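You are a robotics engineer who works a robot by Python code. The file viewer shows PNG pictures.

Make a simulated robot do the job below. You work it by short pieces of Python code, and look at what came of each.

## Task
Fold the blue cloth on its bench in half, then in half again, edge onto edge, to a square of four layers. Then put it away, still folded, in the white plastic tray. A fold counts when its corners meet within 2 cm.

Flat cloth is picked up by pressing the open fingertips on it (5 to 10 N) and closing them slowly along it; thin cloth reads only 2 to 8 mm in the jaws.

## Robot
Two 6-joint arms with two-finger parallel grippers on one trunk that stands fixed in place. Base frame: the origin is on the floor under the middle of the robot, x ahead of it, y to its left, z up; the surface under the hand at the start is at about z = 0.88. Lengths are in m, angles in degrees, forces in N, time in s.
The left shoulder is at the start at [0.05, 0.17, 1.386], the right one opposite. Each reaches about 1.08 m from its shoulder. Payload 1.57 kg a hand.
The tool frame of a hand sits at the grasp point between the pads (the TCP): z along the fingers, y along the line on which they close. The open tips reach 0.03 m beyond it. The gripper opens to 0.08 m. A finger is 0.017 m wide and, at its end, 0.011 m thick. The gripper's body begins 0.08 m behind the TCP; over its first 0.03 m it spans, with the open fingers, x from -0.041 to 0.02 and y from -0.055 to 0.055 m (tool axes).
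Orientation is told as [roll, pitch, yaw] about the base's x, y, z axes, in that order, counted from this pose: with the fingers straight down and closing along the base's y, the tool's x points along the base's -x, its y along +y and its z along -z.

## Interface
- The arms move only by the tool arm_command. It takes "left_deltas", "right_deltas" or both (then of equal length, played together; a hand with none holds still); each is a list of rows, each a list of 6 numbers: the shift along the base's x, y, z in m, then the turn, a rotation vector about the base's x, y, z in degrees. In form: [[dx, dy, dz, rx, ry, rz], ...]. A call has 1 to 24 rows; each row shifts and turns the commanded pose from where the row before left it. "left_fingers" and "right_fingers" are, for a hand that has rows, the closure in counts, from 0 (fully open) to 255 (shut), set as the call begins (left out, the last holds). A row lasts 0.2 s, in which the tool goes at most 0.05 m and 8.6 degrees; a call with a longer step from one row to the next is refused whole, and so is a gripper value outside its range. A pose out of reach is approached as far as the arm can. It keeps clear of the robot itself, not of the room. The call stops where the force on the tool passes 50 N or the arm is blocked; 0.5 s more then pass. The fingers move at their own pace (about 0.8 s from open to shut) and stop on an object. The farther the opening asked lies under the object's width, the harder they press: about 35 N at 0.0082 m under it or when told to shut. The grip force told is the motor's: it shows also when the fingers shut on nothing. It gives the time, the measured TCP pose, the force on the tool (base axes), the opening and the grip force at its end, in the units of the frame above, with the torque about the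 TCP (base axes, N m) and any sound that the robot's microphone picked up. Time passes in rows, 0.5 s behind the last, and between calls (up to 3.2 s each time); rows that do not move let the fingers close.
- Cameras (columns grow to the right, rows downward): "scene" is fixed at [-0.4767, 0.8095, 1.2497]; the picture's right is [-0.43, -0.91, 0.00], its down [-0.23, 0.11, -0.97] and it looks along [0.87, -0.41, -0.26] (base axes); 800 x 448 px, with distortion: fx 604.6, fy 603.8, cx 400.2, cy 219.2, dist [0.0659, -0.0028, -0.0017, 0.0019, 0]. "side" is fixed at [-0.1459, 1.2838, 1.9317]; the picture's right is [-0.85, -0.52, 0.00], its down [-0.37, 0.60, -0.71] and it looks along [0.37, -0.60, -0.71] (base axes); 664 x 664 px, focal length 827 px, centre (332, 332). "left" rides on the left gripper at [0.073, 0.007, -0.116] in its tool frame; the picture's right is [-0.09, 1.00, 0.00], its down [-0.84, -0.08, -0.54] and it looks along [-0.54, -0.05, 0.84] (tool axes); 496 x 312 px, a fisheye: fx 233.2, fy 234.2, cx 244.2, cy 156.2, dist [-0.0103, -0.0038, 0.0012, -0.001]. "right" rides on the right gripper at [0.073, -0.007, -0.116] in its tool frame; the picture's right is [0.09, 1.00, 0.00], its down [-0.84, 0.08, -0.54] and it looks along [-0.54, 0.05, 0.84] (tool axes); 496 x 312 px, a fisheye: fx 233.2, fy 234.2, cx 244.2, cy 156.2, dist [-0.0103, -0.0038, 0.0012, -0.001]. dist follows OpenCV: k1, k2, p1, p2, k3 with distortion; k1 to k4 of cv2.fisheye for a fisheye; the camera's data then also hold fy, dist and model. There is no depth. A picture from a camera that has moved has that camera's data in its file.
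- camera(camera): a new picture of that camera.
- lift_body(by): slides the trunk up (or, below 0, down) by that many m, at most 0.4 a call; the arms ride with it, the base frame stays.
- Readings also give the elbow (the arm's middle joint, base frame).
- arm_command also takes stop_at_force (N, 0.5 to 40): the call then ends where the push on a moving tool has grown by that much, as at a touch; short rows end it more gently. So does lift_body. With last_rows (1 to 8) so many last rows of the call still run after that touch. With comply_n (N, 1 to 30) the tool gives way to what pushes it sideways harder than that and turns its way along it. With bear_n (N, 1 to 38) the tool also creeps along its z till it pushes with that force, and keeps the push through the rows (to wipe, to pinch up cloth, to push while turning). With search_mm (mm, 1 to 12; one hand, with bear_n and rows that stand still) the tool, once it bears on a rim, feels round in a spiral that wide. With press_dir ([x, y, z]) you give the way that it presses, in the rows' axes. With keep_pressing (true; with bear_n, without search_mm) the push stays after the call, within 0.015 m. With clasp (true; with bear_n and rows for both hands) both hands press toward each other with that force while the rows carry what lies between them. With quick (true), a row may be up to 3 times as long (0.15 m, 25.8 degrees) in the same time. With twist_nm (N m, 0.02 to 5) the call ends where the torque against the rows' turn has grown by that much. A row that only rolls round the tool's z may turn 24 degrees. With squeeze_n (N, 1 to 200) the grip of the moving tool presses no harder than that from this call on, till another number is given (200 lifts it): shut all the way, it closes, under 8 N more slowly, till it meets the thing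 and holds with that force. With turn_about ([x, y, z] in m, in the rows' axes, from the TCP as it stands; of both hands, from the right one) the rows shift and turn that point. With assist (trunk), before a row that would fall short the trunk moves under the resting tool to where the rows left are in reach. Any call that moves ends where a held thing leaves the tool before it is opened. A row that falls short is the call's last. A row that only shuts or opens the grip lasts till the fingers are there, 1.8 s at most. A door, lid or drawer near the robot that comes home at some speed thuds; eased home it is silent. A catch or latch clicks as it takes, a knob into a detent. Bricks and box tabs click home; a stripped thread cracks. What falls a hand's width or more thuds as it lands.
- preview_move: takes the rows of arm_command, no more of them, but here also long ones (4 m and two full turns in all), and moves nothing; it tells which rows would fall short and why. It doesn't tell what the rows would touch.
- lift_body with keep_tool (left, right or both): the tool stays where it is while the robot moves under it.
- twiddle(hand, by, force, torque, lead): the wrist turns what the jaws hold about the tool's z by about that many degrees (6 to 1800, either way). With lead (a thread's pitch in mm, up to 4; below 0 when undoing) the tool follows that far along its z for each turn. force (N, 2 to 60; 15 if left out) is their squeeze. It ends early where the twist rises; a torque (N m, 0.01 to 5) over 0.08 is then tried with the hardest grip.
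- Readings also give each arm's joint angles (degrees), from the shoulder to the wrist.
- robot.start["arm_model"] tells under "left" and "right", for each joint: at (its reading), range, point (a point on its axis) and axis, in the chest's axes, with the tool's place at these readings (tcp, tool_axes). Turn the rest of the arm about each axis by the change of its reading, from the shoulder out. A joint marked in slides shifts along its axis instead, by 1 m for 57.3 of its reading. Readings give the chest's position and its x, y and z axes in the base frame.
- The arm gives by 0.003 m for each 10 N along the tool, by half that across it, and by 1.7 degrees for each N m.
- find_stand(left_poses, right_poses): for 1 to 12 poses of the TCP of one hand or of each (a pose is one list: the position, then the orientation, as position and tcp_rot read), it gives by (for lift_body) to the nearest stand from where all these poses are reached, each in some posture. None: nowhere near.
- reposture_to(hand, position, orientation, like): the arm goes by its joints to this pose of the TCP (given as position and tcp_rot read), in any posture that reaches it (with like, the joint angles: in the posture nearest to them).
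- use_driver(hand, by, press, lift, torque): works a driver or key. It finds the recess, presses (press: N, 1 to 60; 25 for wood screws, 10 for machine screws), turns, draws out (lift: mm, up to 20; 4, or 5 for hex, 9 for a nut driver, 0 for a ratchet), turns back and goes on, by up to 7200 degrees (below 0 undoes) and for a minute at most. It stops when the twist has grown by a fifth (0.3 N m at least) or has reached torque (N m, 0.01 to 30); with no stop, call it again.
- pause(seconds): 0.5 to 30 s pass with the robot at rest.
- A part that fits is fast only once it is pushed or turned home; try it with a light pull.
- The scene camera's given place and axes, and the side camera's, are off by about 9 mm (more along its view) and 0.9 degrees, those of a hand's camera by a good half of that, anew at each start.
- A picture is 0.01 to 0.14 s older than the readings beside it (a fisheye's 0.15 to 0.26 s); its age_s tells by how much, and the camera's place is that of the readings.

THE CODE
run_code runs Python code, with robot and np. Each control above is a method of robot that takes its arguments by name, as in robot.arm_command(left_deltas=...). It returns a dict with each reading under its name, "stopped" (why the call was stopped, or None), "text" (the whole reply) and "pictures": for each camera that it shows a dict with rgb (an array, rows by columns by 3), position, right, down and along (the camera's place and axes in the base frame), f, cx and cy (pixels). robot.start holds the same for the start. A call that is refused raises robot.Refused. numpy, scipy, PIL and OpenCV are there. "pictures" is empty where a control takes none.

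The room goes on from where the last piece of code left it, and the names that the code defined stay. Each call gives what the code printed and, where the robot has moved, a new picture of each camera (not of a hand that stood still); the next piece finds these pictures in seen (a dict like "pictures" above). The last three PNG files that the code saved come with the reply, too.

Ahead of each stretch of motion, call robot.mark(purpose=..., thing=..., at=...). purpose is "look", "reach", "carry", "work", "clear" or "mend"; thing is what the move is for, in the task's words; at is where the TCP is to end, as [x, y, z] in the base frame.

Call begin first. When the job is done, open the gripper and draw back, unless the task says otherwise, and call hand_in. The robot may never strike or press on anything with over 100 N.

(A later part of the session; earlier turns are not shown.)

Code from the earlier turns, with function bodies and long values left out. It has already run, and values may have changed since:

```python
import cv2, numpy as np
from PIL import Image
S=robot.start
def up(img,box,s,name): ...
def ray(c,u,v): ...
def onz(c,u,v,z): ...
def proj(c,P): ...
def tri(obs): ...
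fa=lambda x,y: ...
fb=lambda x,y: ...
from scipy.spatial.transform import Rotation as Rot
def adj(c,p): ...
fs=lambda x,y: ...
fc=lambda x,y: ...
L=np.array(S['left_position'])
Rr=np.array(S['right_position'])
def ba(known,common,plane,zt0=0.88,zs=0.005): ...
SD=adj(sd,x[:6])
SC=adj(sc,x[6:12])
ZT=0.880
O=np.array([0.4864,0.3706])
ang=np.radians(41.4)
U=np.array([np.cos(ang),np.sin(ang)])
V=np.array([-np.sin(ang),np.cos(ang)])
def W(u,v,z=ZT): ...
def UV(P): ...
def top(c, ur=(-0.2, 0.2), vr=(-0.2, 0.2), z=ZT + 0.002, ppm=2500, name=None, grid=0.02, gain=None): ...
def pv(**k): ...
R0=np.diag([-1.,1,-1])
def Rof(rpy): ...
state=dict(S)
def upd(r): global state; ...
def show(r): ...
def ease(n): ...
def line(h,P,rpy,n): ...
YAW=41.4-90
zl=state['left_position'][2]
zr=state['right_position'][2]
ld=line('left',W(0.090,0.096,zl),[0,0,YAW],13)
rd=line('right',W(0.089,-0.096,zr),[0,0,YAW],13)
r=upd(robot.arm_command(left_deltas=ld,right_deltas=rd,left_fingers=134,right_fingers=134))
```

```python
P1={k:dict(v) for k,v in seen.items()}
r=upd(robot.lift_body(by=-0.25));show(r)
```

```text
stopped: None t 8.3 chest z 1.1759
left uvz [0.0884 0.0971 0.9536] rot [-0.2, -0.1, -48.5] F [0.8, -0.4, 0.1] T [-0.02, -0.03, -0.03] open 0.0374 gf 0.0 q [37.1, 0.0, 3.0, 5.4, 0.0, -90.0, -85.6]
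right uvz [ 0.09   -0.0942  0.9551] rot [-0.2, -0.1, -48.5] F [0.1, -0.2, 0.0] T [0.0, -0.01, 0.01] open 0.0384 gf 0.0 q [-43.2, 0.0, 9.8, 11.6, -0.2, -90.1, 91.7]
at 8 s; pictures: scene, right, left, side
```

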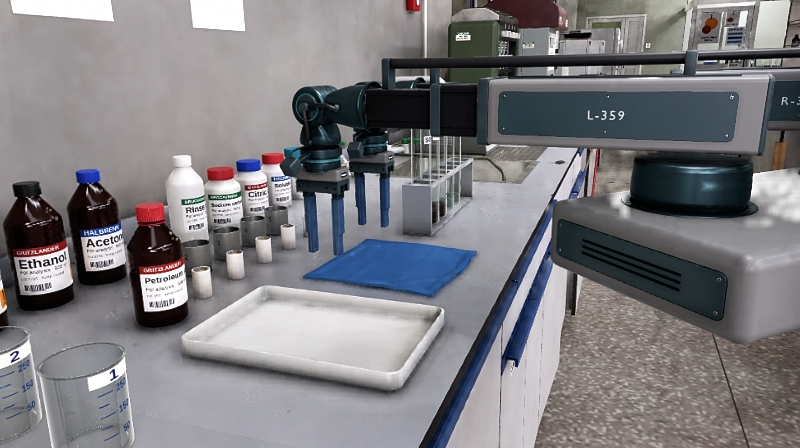

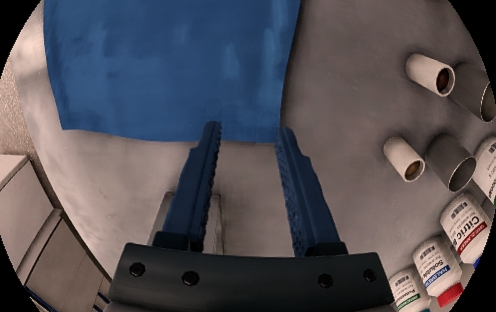

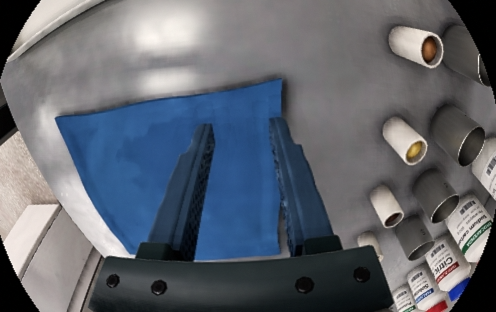

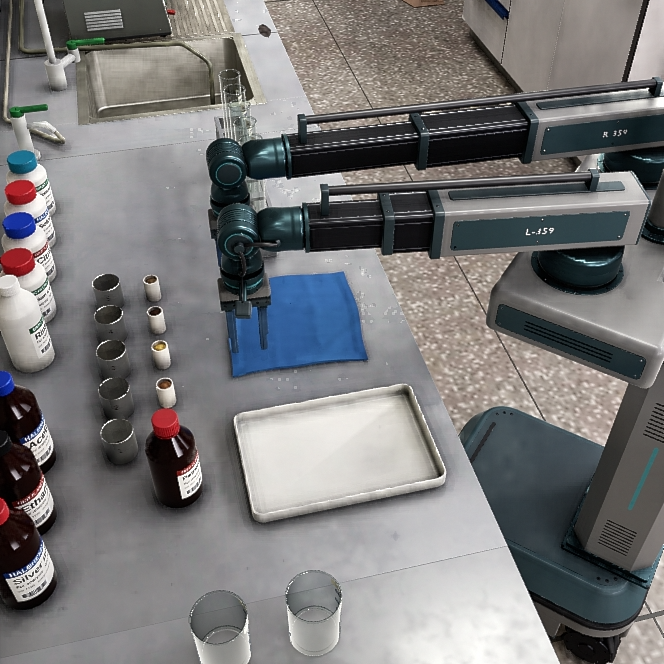

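```python
P2={k:dict(v) for k,v in seen.items()}
def tipbox(h,st=None,w=None):
    st=st or state
    p=np.array(st[h+'_position']);R=Rof(st[h+'_tcp_rot']).as_matrix()@R0
    w=st[h+'_opening'] if w is None else w
    out=[]
    for s in(1,-1):
        out.append(np.array([p+R@np.array([a,s*(w/2+b),0.03]) for a,b in[(-.0085,0),(.0085,0),(.0085,.011),(-.0085,.011)]]))
    return out
def drawtop(c,hs,ur,vr,ppm=4000,z=ZT+0.002,gain=1.4,name=None):
    im=top(c,ur,vr,z=z,ppm=ppm,gain=gain)
    for h in hs:
        for b in tipbox(h):
            q=np.array([[(vr[1]-UV(p)[1])*ppm,(ur[1]-UV(p)[0])*ppm] for p in b]).astype(np.int32)
            cv2.polylines(im,[q],True,(255,0,0),1)
    if name:Image.fromarray(im).save(name)
    return im
a=drawtop(P2['left'],['left'],(-0.15,0.16),(-0.15,0.16),ppm=2500)
b=drawtop(P2['right'],['right'],(-0.15,0.16),(-0.15,0.16),ppm=2500)
Image.fromarray(np.hstack([a,b])).save('a.png')
ims=[]
for h in('left','right'):
    im=cv2.resize(P2[h]['rgb'][40:220,160:340],None,fx=4,fy=4,interpolation=cv2.INTER_CUBIC)
    im=np.clip(im*1.5,0,255).astype(np.uint8)
    for b in tipbox(h):
        q=((proj(P2[h],b)-[160,40]+0.5)*4).astype(np.int32);cv2.polylines(im,[q],True,(255,0,0),1)
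    ims.append(im)
Image.fromarray(np.hstack(ims)).save('b.png')
im=cv2.resize(P2['scene']['rgb'][170:310,280:490],None,fx=6,fy=6,interpolation=cv2.INTER_CUBIC)
for h in('left','right'):
    for b in tipbox(h):
        q=((proj(SC,b)-[280,170]+0.5)*6).astype(np.int32);cv2.polylines(im,[q],True,(255,0,0),1)
Image.fromarray(im).save('c.png')
```

```text
at 8 s; pictures: a.png, b.png, c.png
```

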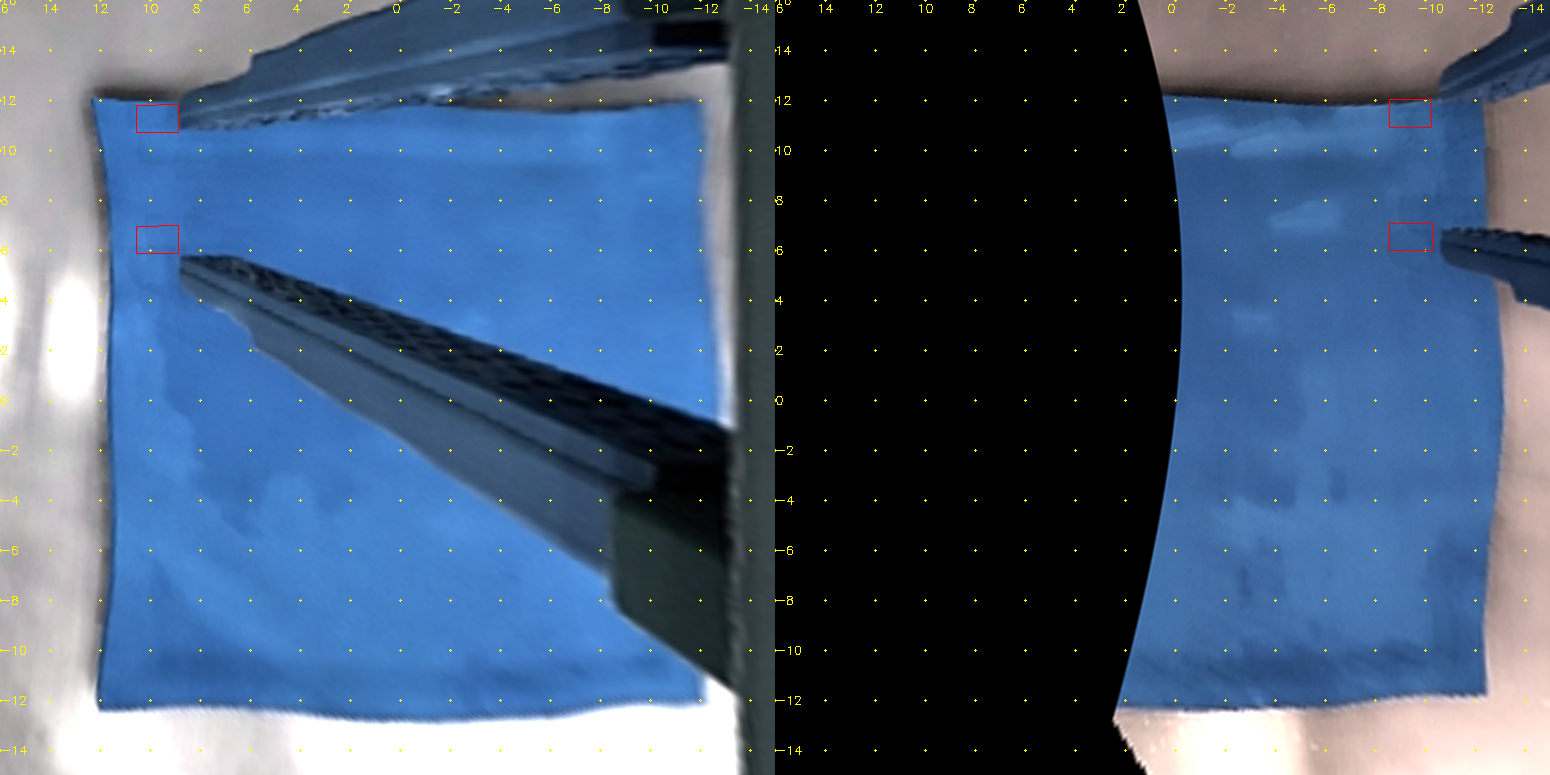

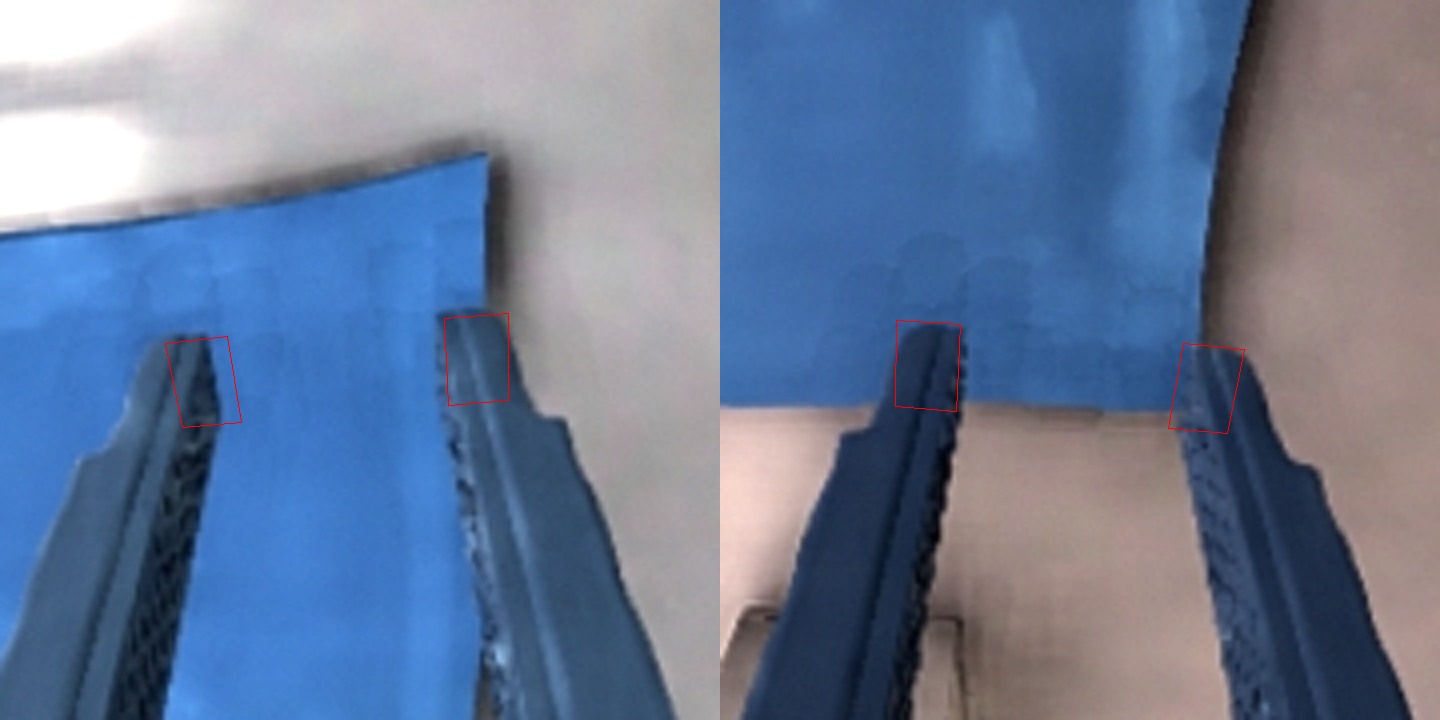

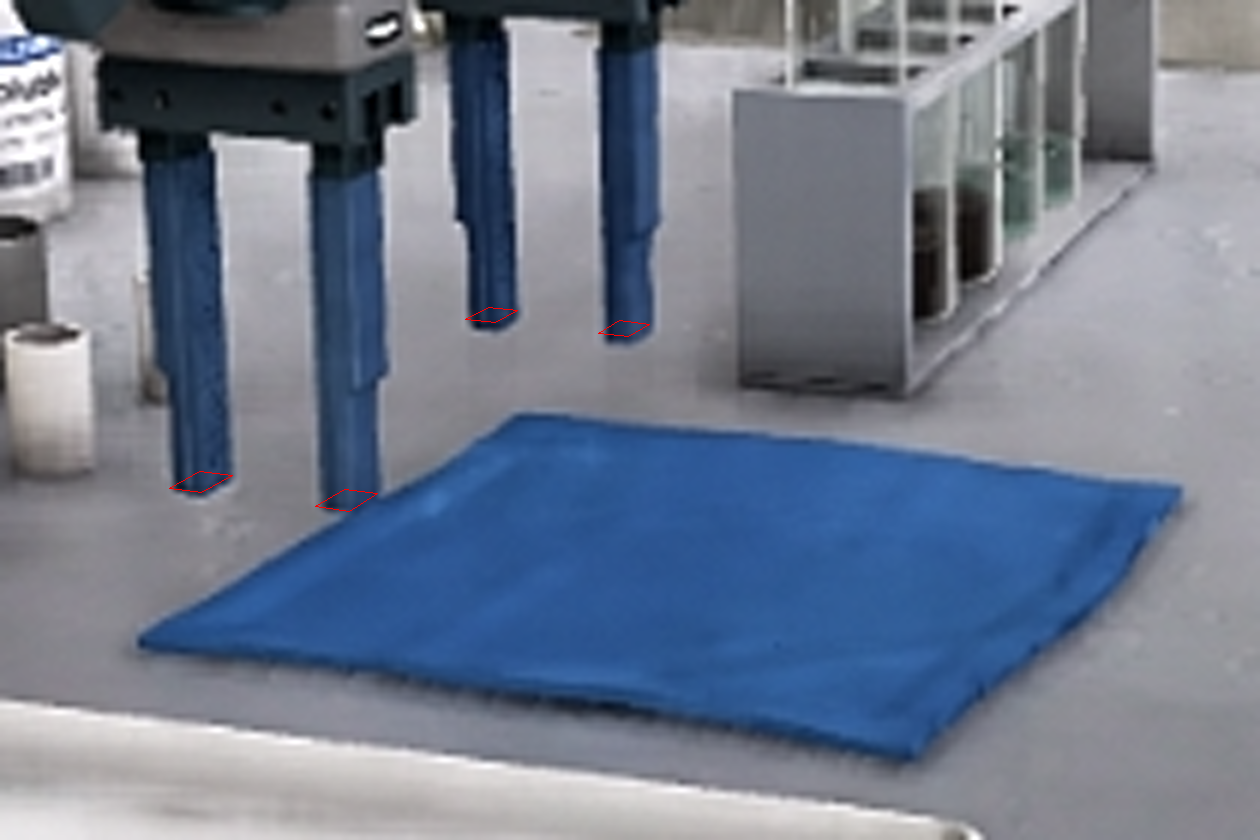

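```python
r=upd(robot.lift_body(by=-0.045,stop_at_force=4));show(r);print(r['text'])
```

```text
stopped: the force on the tool changed by as much as was asked; the commanded pose is now the measured one t 11.4 chest z 1.1348
left uvz [0.0881 0.097  0.9141] rot [-0.1, -0.1, -48.5] F [0.0, 0.2, 3.4] T [0.03, -0.01, -0.01] open 0.0374 gf 0.0 q [37.1, 0.0, 3.1, 5.4, 0.1, -90.0, -85.6]
right uvz [ 0.0891 -0.0932  0.9142] rot [-0.2, -0.1, -48.5] F [-0.2, 0.4, 2.3] T [0.02, -0.02, -0.01] open 0.0384 gf 0.0 q [-43.1, 0.0, 9.8, 11.6, -0.2, -90.2, 91.6]
time_s: 11.4
left_position: [0.4883, 0.5016, 0.9141]
left_tcp_rot: [-0.1, -0.1, -48.5]
left_contact_force: [0.0, 0.2, 3.4]
left_wrist_torque: [0.03, -0.01, -0.01]
left_opening: 0.0374
left_finger_force: 0.0
left_joint angles: [37.1, 0.0, 3.1, 5.4, 0.1, -90.0, -85.6]
left_elbow: [0.4069, 0.4396, 1.1345]
right_position: [0.6149, 0.3596, 0.9142]
right_tcp_rot: [-0.2, -0.1, -48.5]
right_contact_force: [-0.2, 0.4, 2.3]
right_wrist_torque: [0.02, -0.02, -0.01]
right_opening: 0.0384
right_finger_force: 0.0
right_joint angles: [-43.1, 0.0, 9.8, 11.6, -0.2, -90.2, 91.6]
right_elbow: [0.5423, 0.2887, 1.1357]
trunk travel left (down, up): [-0.64, 0.33]
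chest position: [0.0004, -0.0002, 1.1348]
chest axes: [[1.0, 0.0, -0.0007], [0.0, 1.0, -0.001], [0.0007, 0.001, 1.0]]
stopped: the force on the tool changed by as much as was asked; the commanded pose is now the measured one
at 11 s; pictures: scene, right, left, side
```

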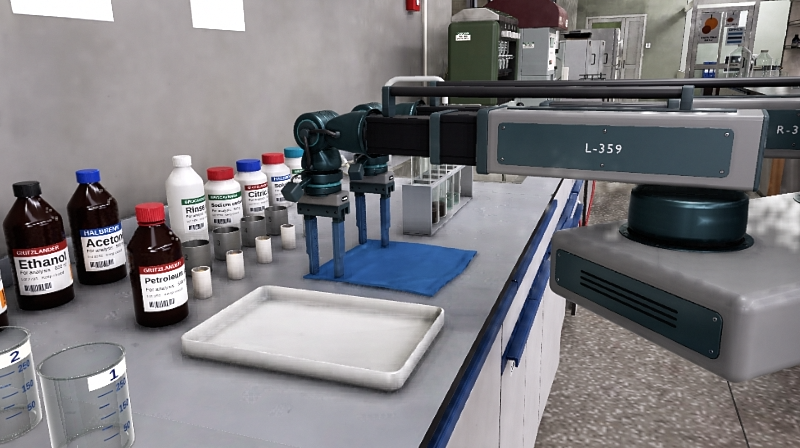

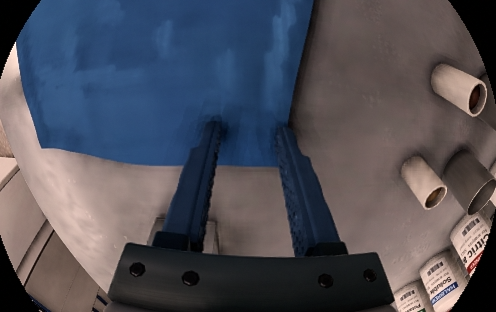

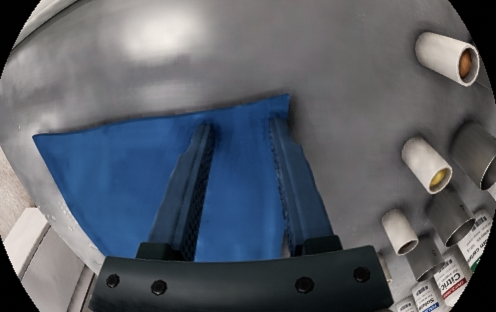

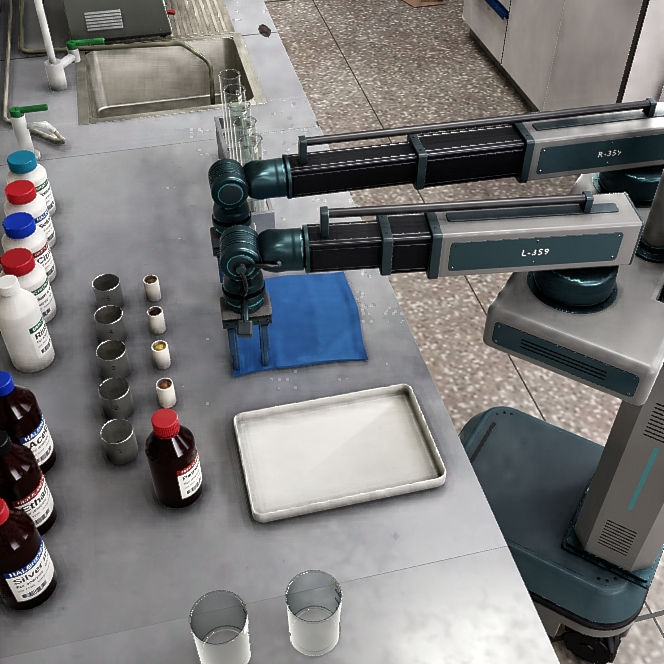

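```python
robot.mark(purpose='work',thing='blue cloth, pinch up the far corners',at=list(map(float,W(0.088,0.097,0.913))))
r=upd(robot.lift_body(by=-0.0013));show(r)
Z=[[0.]*6]
fl=r['left_contact_force'][2];fr=r['right_contact_force'][2]
if min(fl,fr)>4.3 and max(fl,fr)<12:
    r=upd(robot.arm_command(left_deltas=Z*6,right_deltas=Z*6,left_fingers=255,right_fingers=255,squeeze_n=20));show(r)
```

```text
stopped: None t 12.2 chest z 1.1336
left uvz [0.088  0.0969 0.9135] rot [0.0, 0.0, -48.5] F [0.5, 0.7, 11.2] T [0.04, 0.01, 0.0] open 0.0374 gf 0.1 q [37.1, 0.0, 3.1, 5.4, 0.0, -89.9, -85.6]
right uvz [ 0.0898 -0.0936  0.9133] rot [-0.1, -0.2, -48.5] F [0.5, 0.6, 9.1] T [0.0, -0.02, -0.03] open 0.0383 gf 0.1 q [-43.2, 0.0, 9.8, 11.6, -0.3, -90.1, 91.7]
stopped: None t 15.6 chest z 1.1338
left uvz [0.0874 0.097  0.9138] rot [0.0, -0.2, -48.6] F [-0.7, -1.6, 7.6] T [-0.03, -0.02, -0.04] open 0.0069 gf 20.9 q [37.2, 0.0, 3.1, 5.4, 0.2, -89.9, -85.7]
right uvz [ 0.089  -0.0932  0.9141] rot [-0.3, -0.4, -48.5] F [-0.8, 0.2, 11.1] T [-0.08, 0.01, -0.03] open 0.0055 gf 21.3 q [-43.2, 0.0, 9.8, 11.6, -0.4, -90.3, 91.8]
at 16 s; pictures: scene, right, left, side
```

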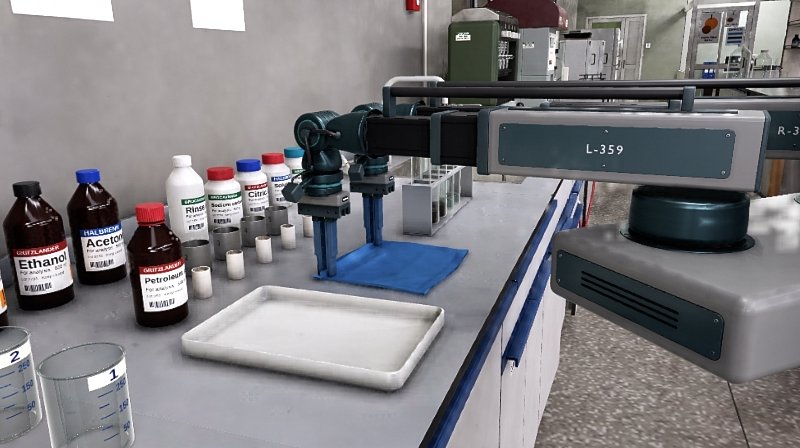

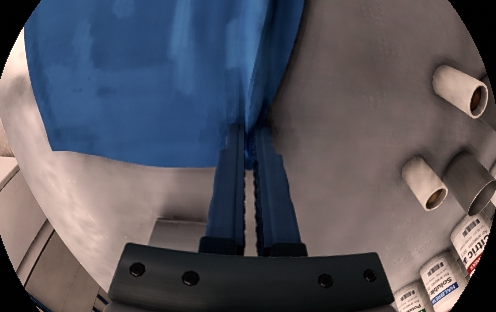

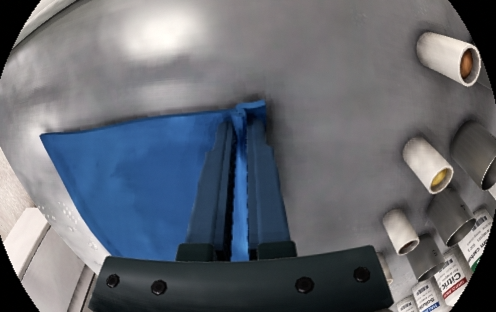

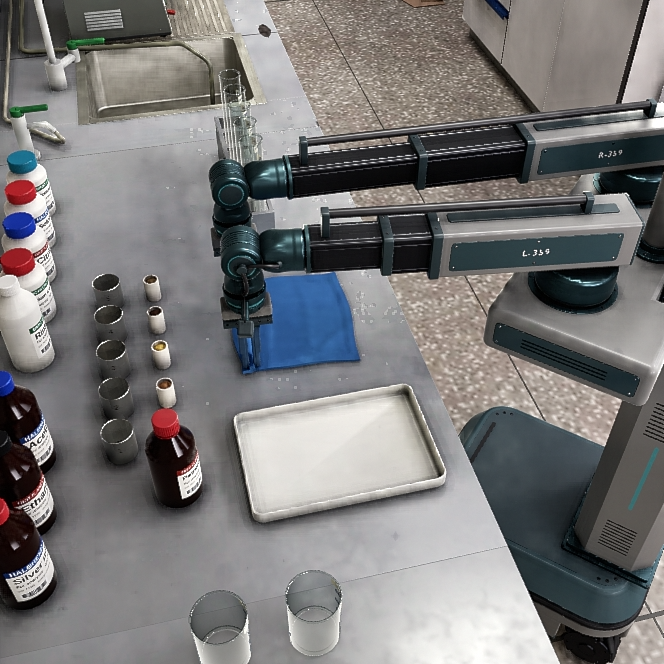

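```python
def cal(p,name):
    c=dict(SD if name=='side' else SC);c['rgb']=p[name]['rgb'];return c
def crop(c,box,s,gain=1.3):
    x0,y0,x1,y1=box
    im=cv2.resize(np.ascontiguousarray(c['rgb'][y0:y1,x0:x1]),None,fx=s,fy=s,interpolation=cv2.INTER_CUBIC)
    return np.clip(im*float(gain),0,255).astype(np.uint8)
def sv(im,n):Image.fromarray(im).save(n)
P3={k:dict(v) for k,v in seen.items()}
sv(crop(P3['scene'],(280,200,490,310),6),'a.png')
sv(np.hstack([crop(P3['left'],(170,60,330,220),4,1.6),crop(P3['right'],(170,40,330,200),4,1.8)]),'b.png')
sv(np.hstack([top(P3['left'],(-0.15,0.16),(-0.15,0.16),gain=1.4),top(cal(P3,'side'),(-0.15,0.16),(-0.15,0.16),gain=1.4)]),'c.png')
```

```text
at 16 s; pictures: a.png, b.png, c.png
```

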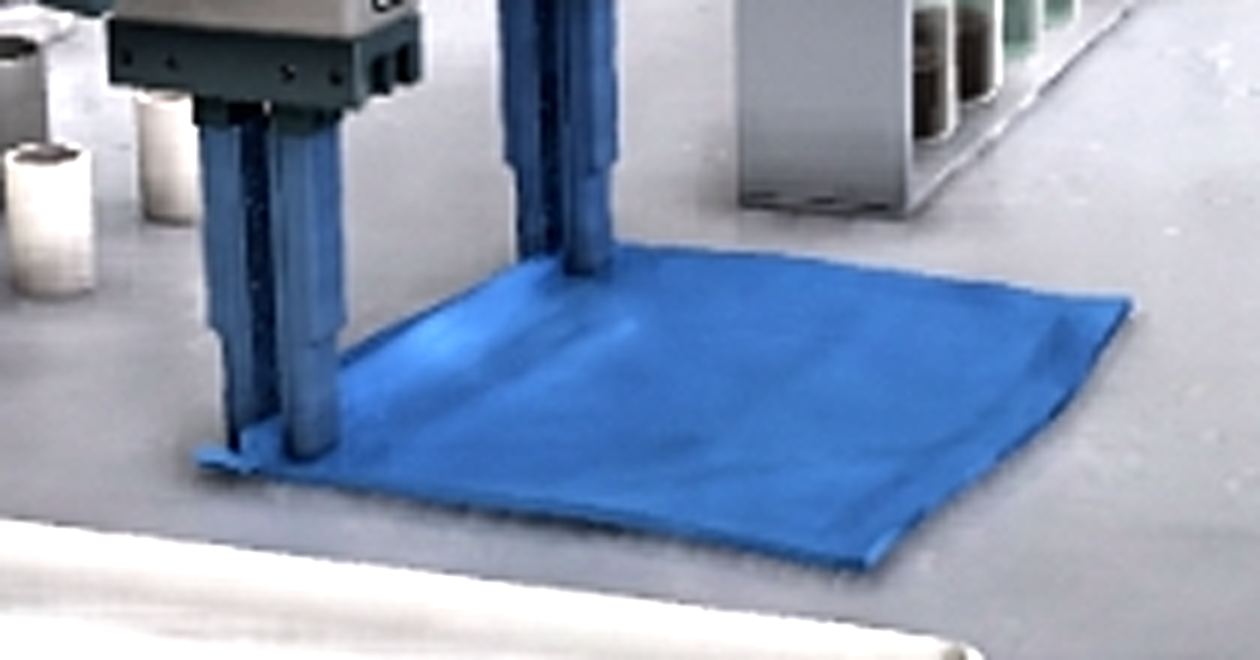

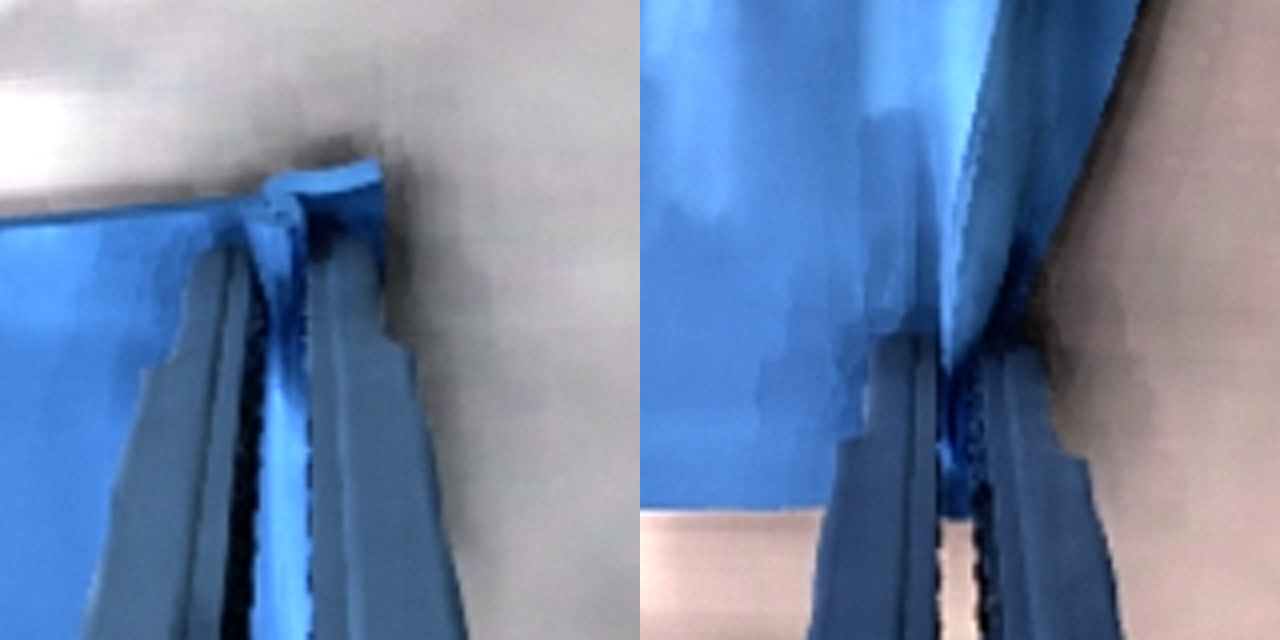

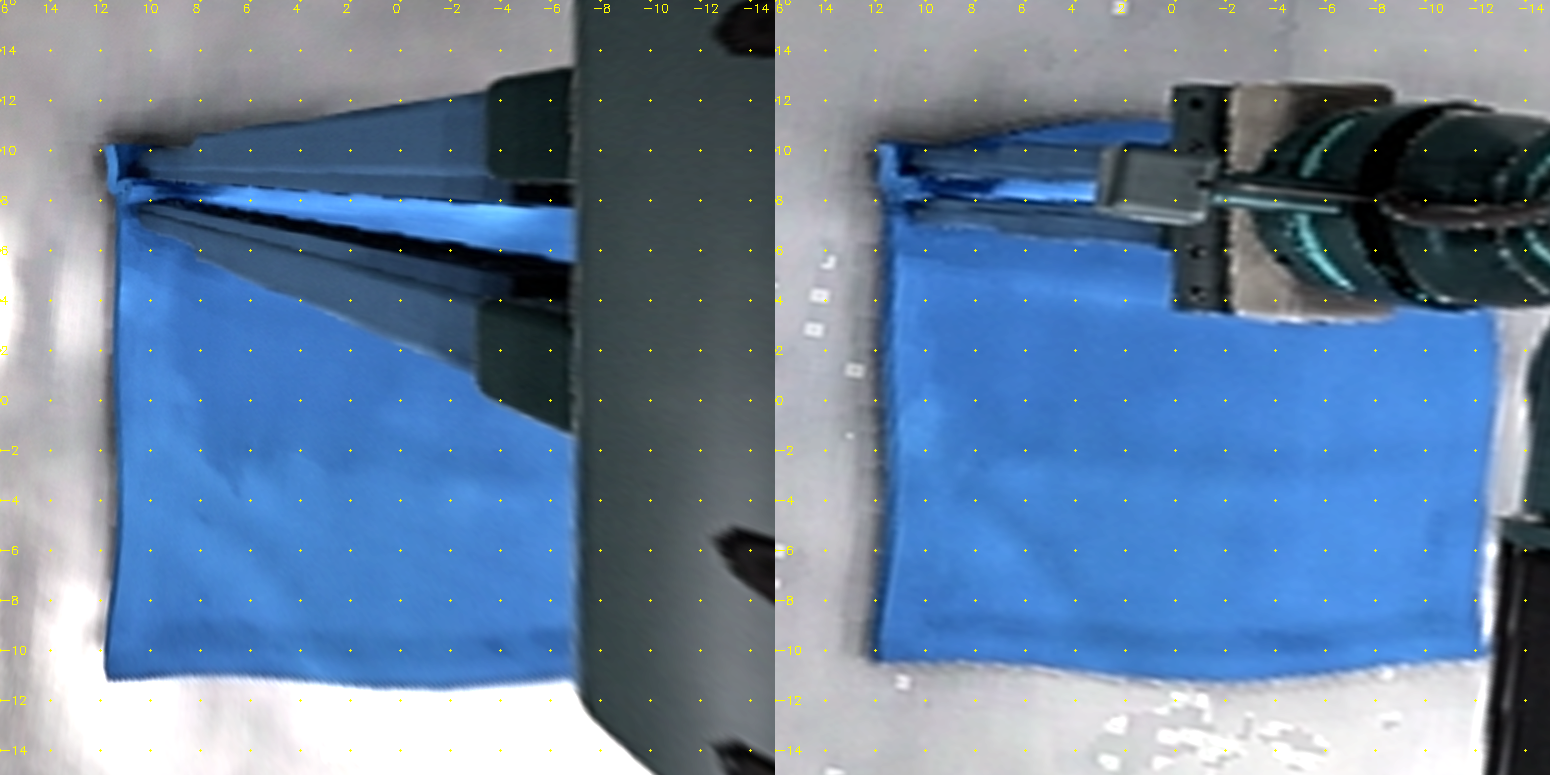

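```python
robot.mark(purpose='work',thing='blue cloth, first fold',at=list(map(float,W(-0.04,0.097,0.925))))
r=upd(robot.lift_body(by=0.075));show(r)
```

```text
stopped: None t 17.0 chest z 1.2072
left uvz [0.0885 0.0978 0.9852] rot [-0.2, -0.2, -48.7] F [0.7, -0.7, 0.7] T [-0.06, -0.04, 0.02] open 0.0054 gf 19.1 q [37.2, 0.0, 3.1, 5.4, 0.3, -90.0, -85.7]
right uvz [ 0.0891 -0.094   0.9865] rot [-0.3, -0.3, -48.4] F [-0.4, 1.1, 0.5] T [0.01, 0.01, 0.04] open 0.0052 gf 20.3 q [-43.2, 0.0, 9.8, 11.6, -0.3, -90.2, 91.7]
at 17 s; pictures: scene, right, left, side
```

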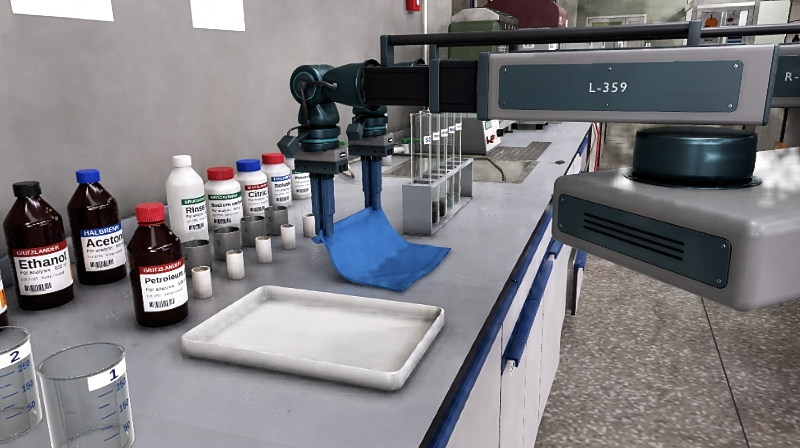

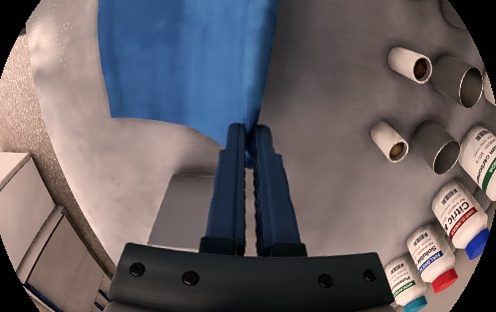

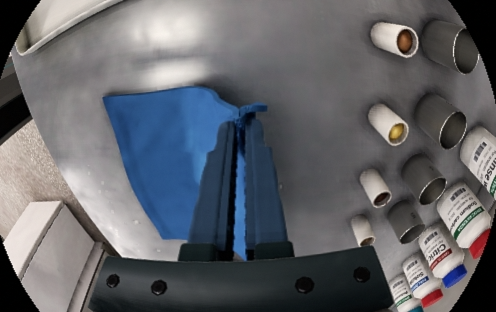

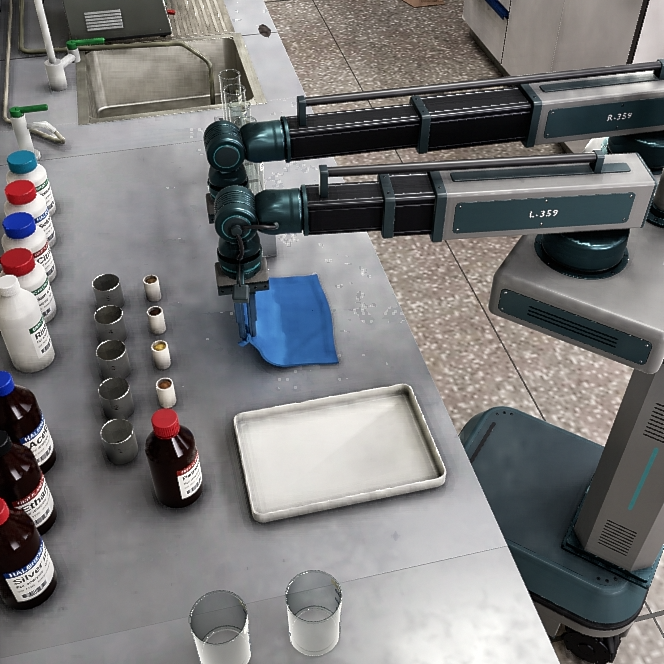

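```python
P4={k:dict(v) for k,v in seen.items()}
sv(crop(P4['scene'],(280,190,490,310),6),'a.png')
sv(np.hstack([top(P4['left'],(-0.15,0.16),(-0.15,0.16),gain=1.4),top(cal(P4,'side'),(-0.15,0.16),(-0.15,0.16),gain=1.4)]),'c.png')
sv(np.hstack([crop(P4['left'],(170,60,330,220),4,1.6),crop(P4['right'],(170,40,330,200),4,1.8)]),'b.png')
```

```text
at 17 s; pictures: a.png, c.png, b.png
```

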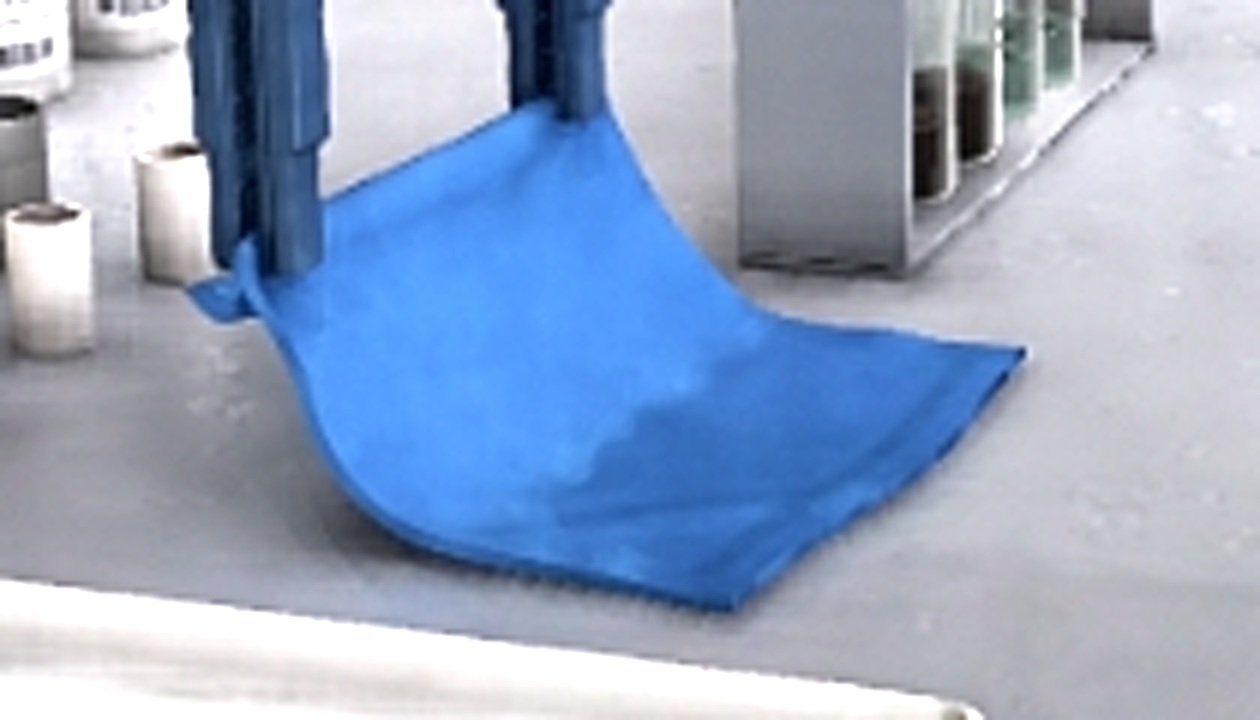

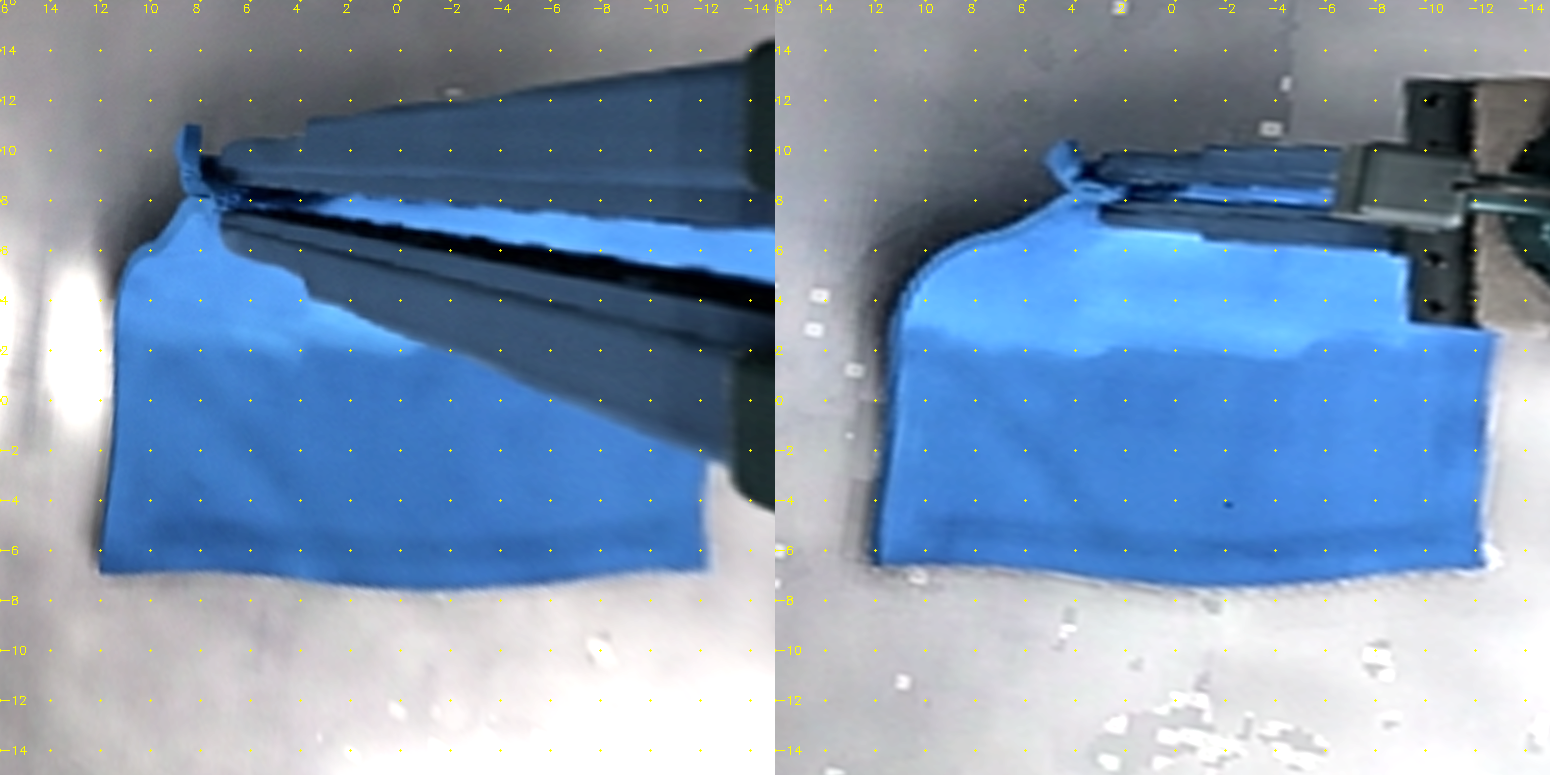

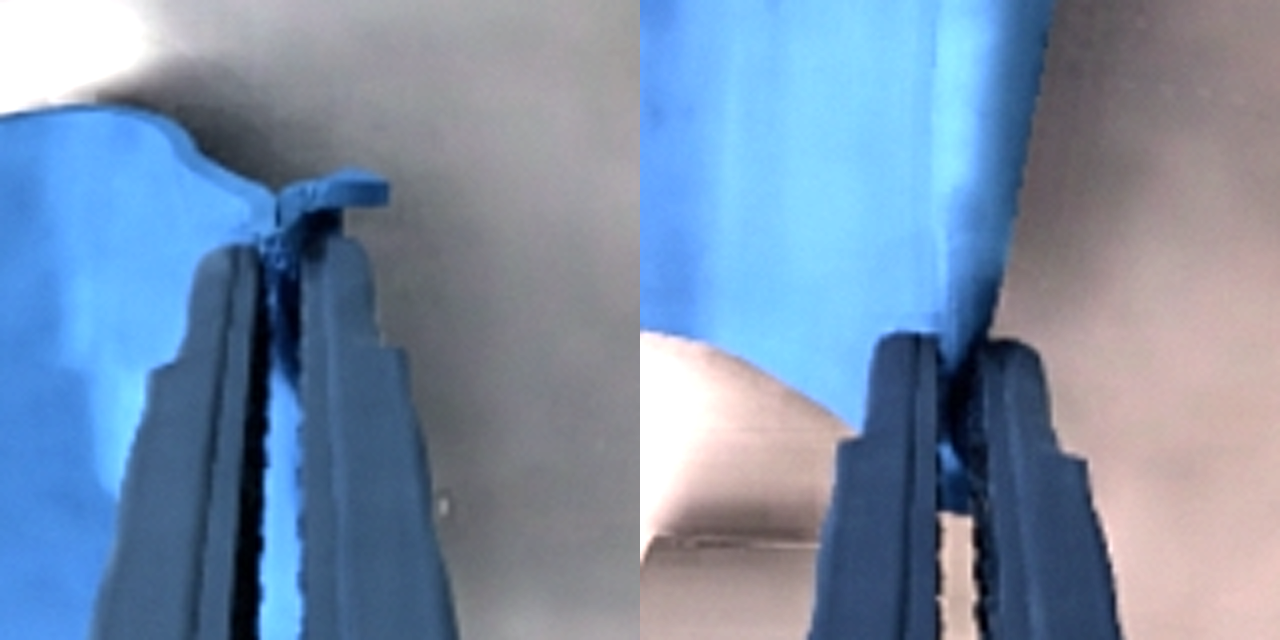

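```python
def shift(du,dv,n,dz=0):
    d=np.array([*(du*U+dv*V),dz]);return [list(map(float,[*(d*k),0,0,0])) for k in np.diff(ease(n))]
r=upd(robot.arm_command(left_deltas=shift(-0.083,0,7),right_deltas=shift(-0.084,0,7)));show(r)
r=upd(robot.lift_body(by=-0.042));show(r)
```

```text
stopped: None t 18.9 chest z 1.2085
left uvz [0.0045 0.0979 0.9881] rot [-0.2, -0.2, -48.7] F [1.3, -0.1, -0.6] T [-0.04, -0.02, -0.01] open 0.0054 gf 19.9 q [36.5, 0.0, 0.7, 3.0, 0.3, -90.1, -85.1]
right uvz [ 0.0051 -0.0945  0.9876] rot [-0.3, -0.3, -48.4] F [-0.1, -0.2, -0.3] T [-0.01, 0.06, -0.01] open 0.0052 gf 19.5 q [-43.4, 0.0, 7.4, 9.2, -0.3, -90.2, 91.9]
stopped: None t 20.1 chest z 1.1665
left uvz [0.0034 0.0976 0.9462] rot [-0.2, -0.2, -48.7] F [0.7, -0.6, 0.0] T [0.02, 0.0, 0.04] open 0.0054 gf 19.8 q [36.5, 0.0, 0.7, 3.0, 0.3, -90.0, -85.1]
right uvz [ 0.0051 -0.0928  0.9449] rot [-0.3, -0.3, -48.4] F [-0.4, 0.3, -0.1] T [0.01, 0.03, 0.0] open 0.0052 gf 20.2 q [-43.4, 0.0, 7.4, 9.2, -0.3, -90.2, 92.0]
at 20 s; pictures: scene, right, left, side
```

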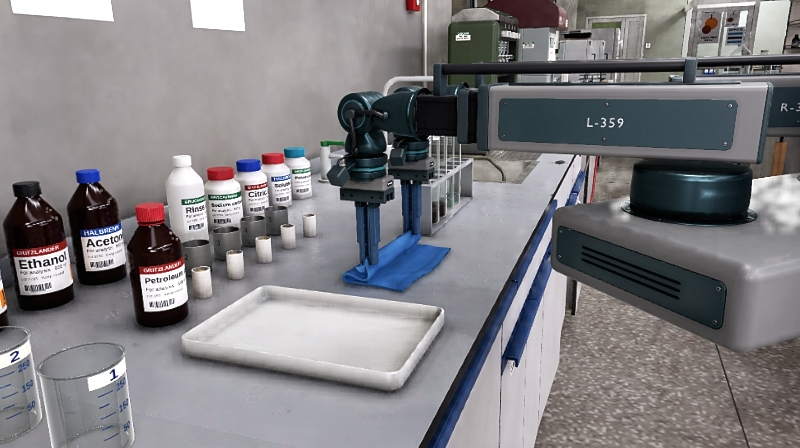

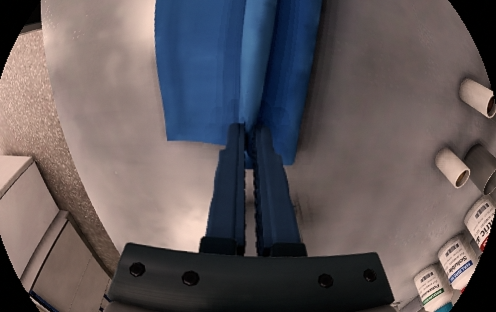

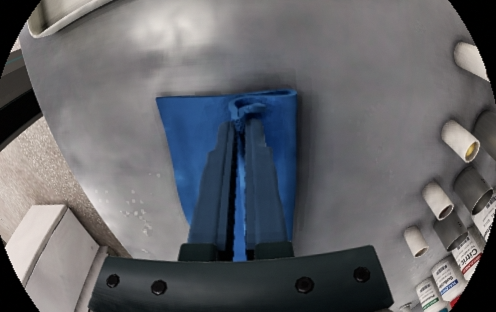

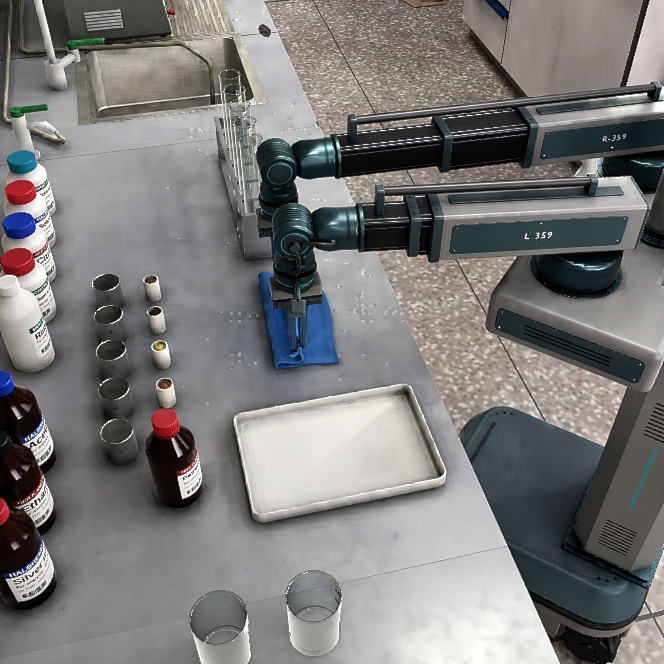

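```python
def views(P,ur=(-0.15,0.16),vr=(-0.15,0.16),hand='left',box=(290,210,490,310)):
    sv(crop(P['scene'],box,7),'a.png')
    sv(np.hstack([top(P[hand],ur,vr,gain=1.4,z=ZT+0.004),top(cal(P,'side'),ur,vr,gain=1.4,z=ZT+0.004)]),'c.png')
    ims=[crop(P['left'],(140,50,340,210),4,1.6)]
    if 'right' in P: ims.append(crop(P['right'],(140,40,340,200),4,1.8))
    sv(np.hstack(ims),'b.png')
P5={k:dict(v) for k,v in seen.items()}
views(P5)
```

```text
at 20 s; pictures: a.png, c.png, b.png
```

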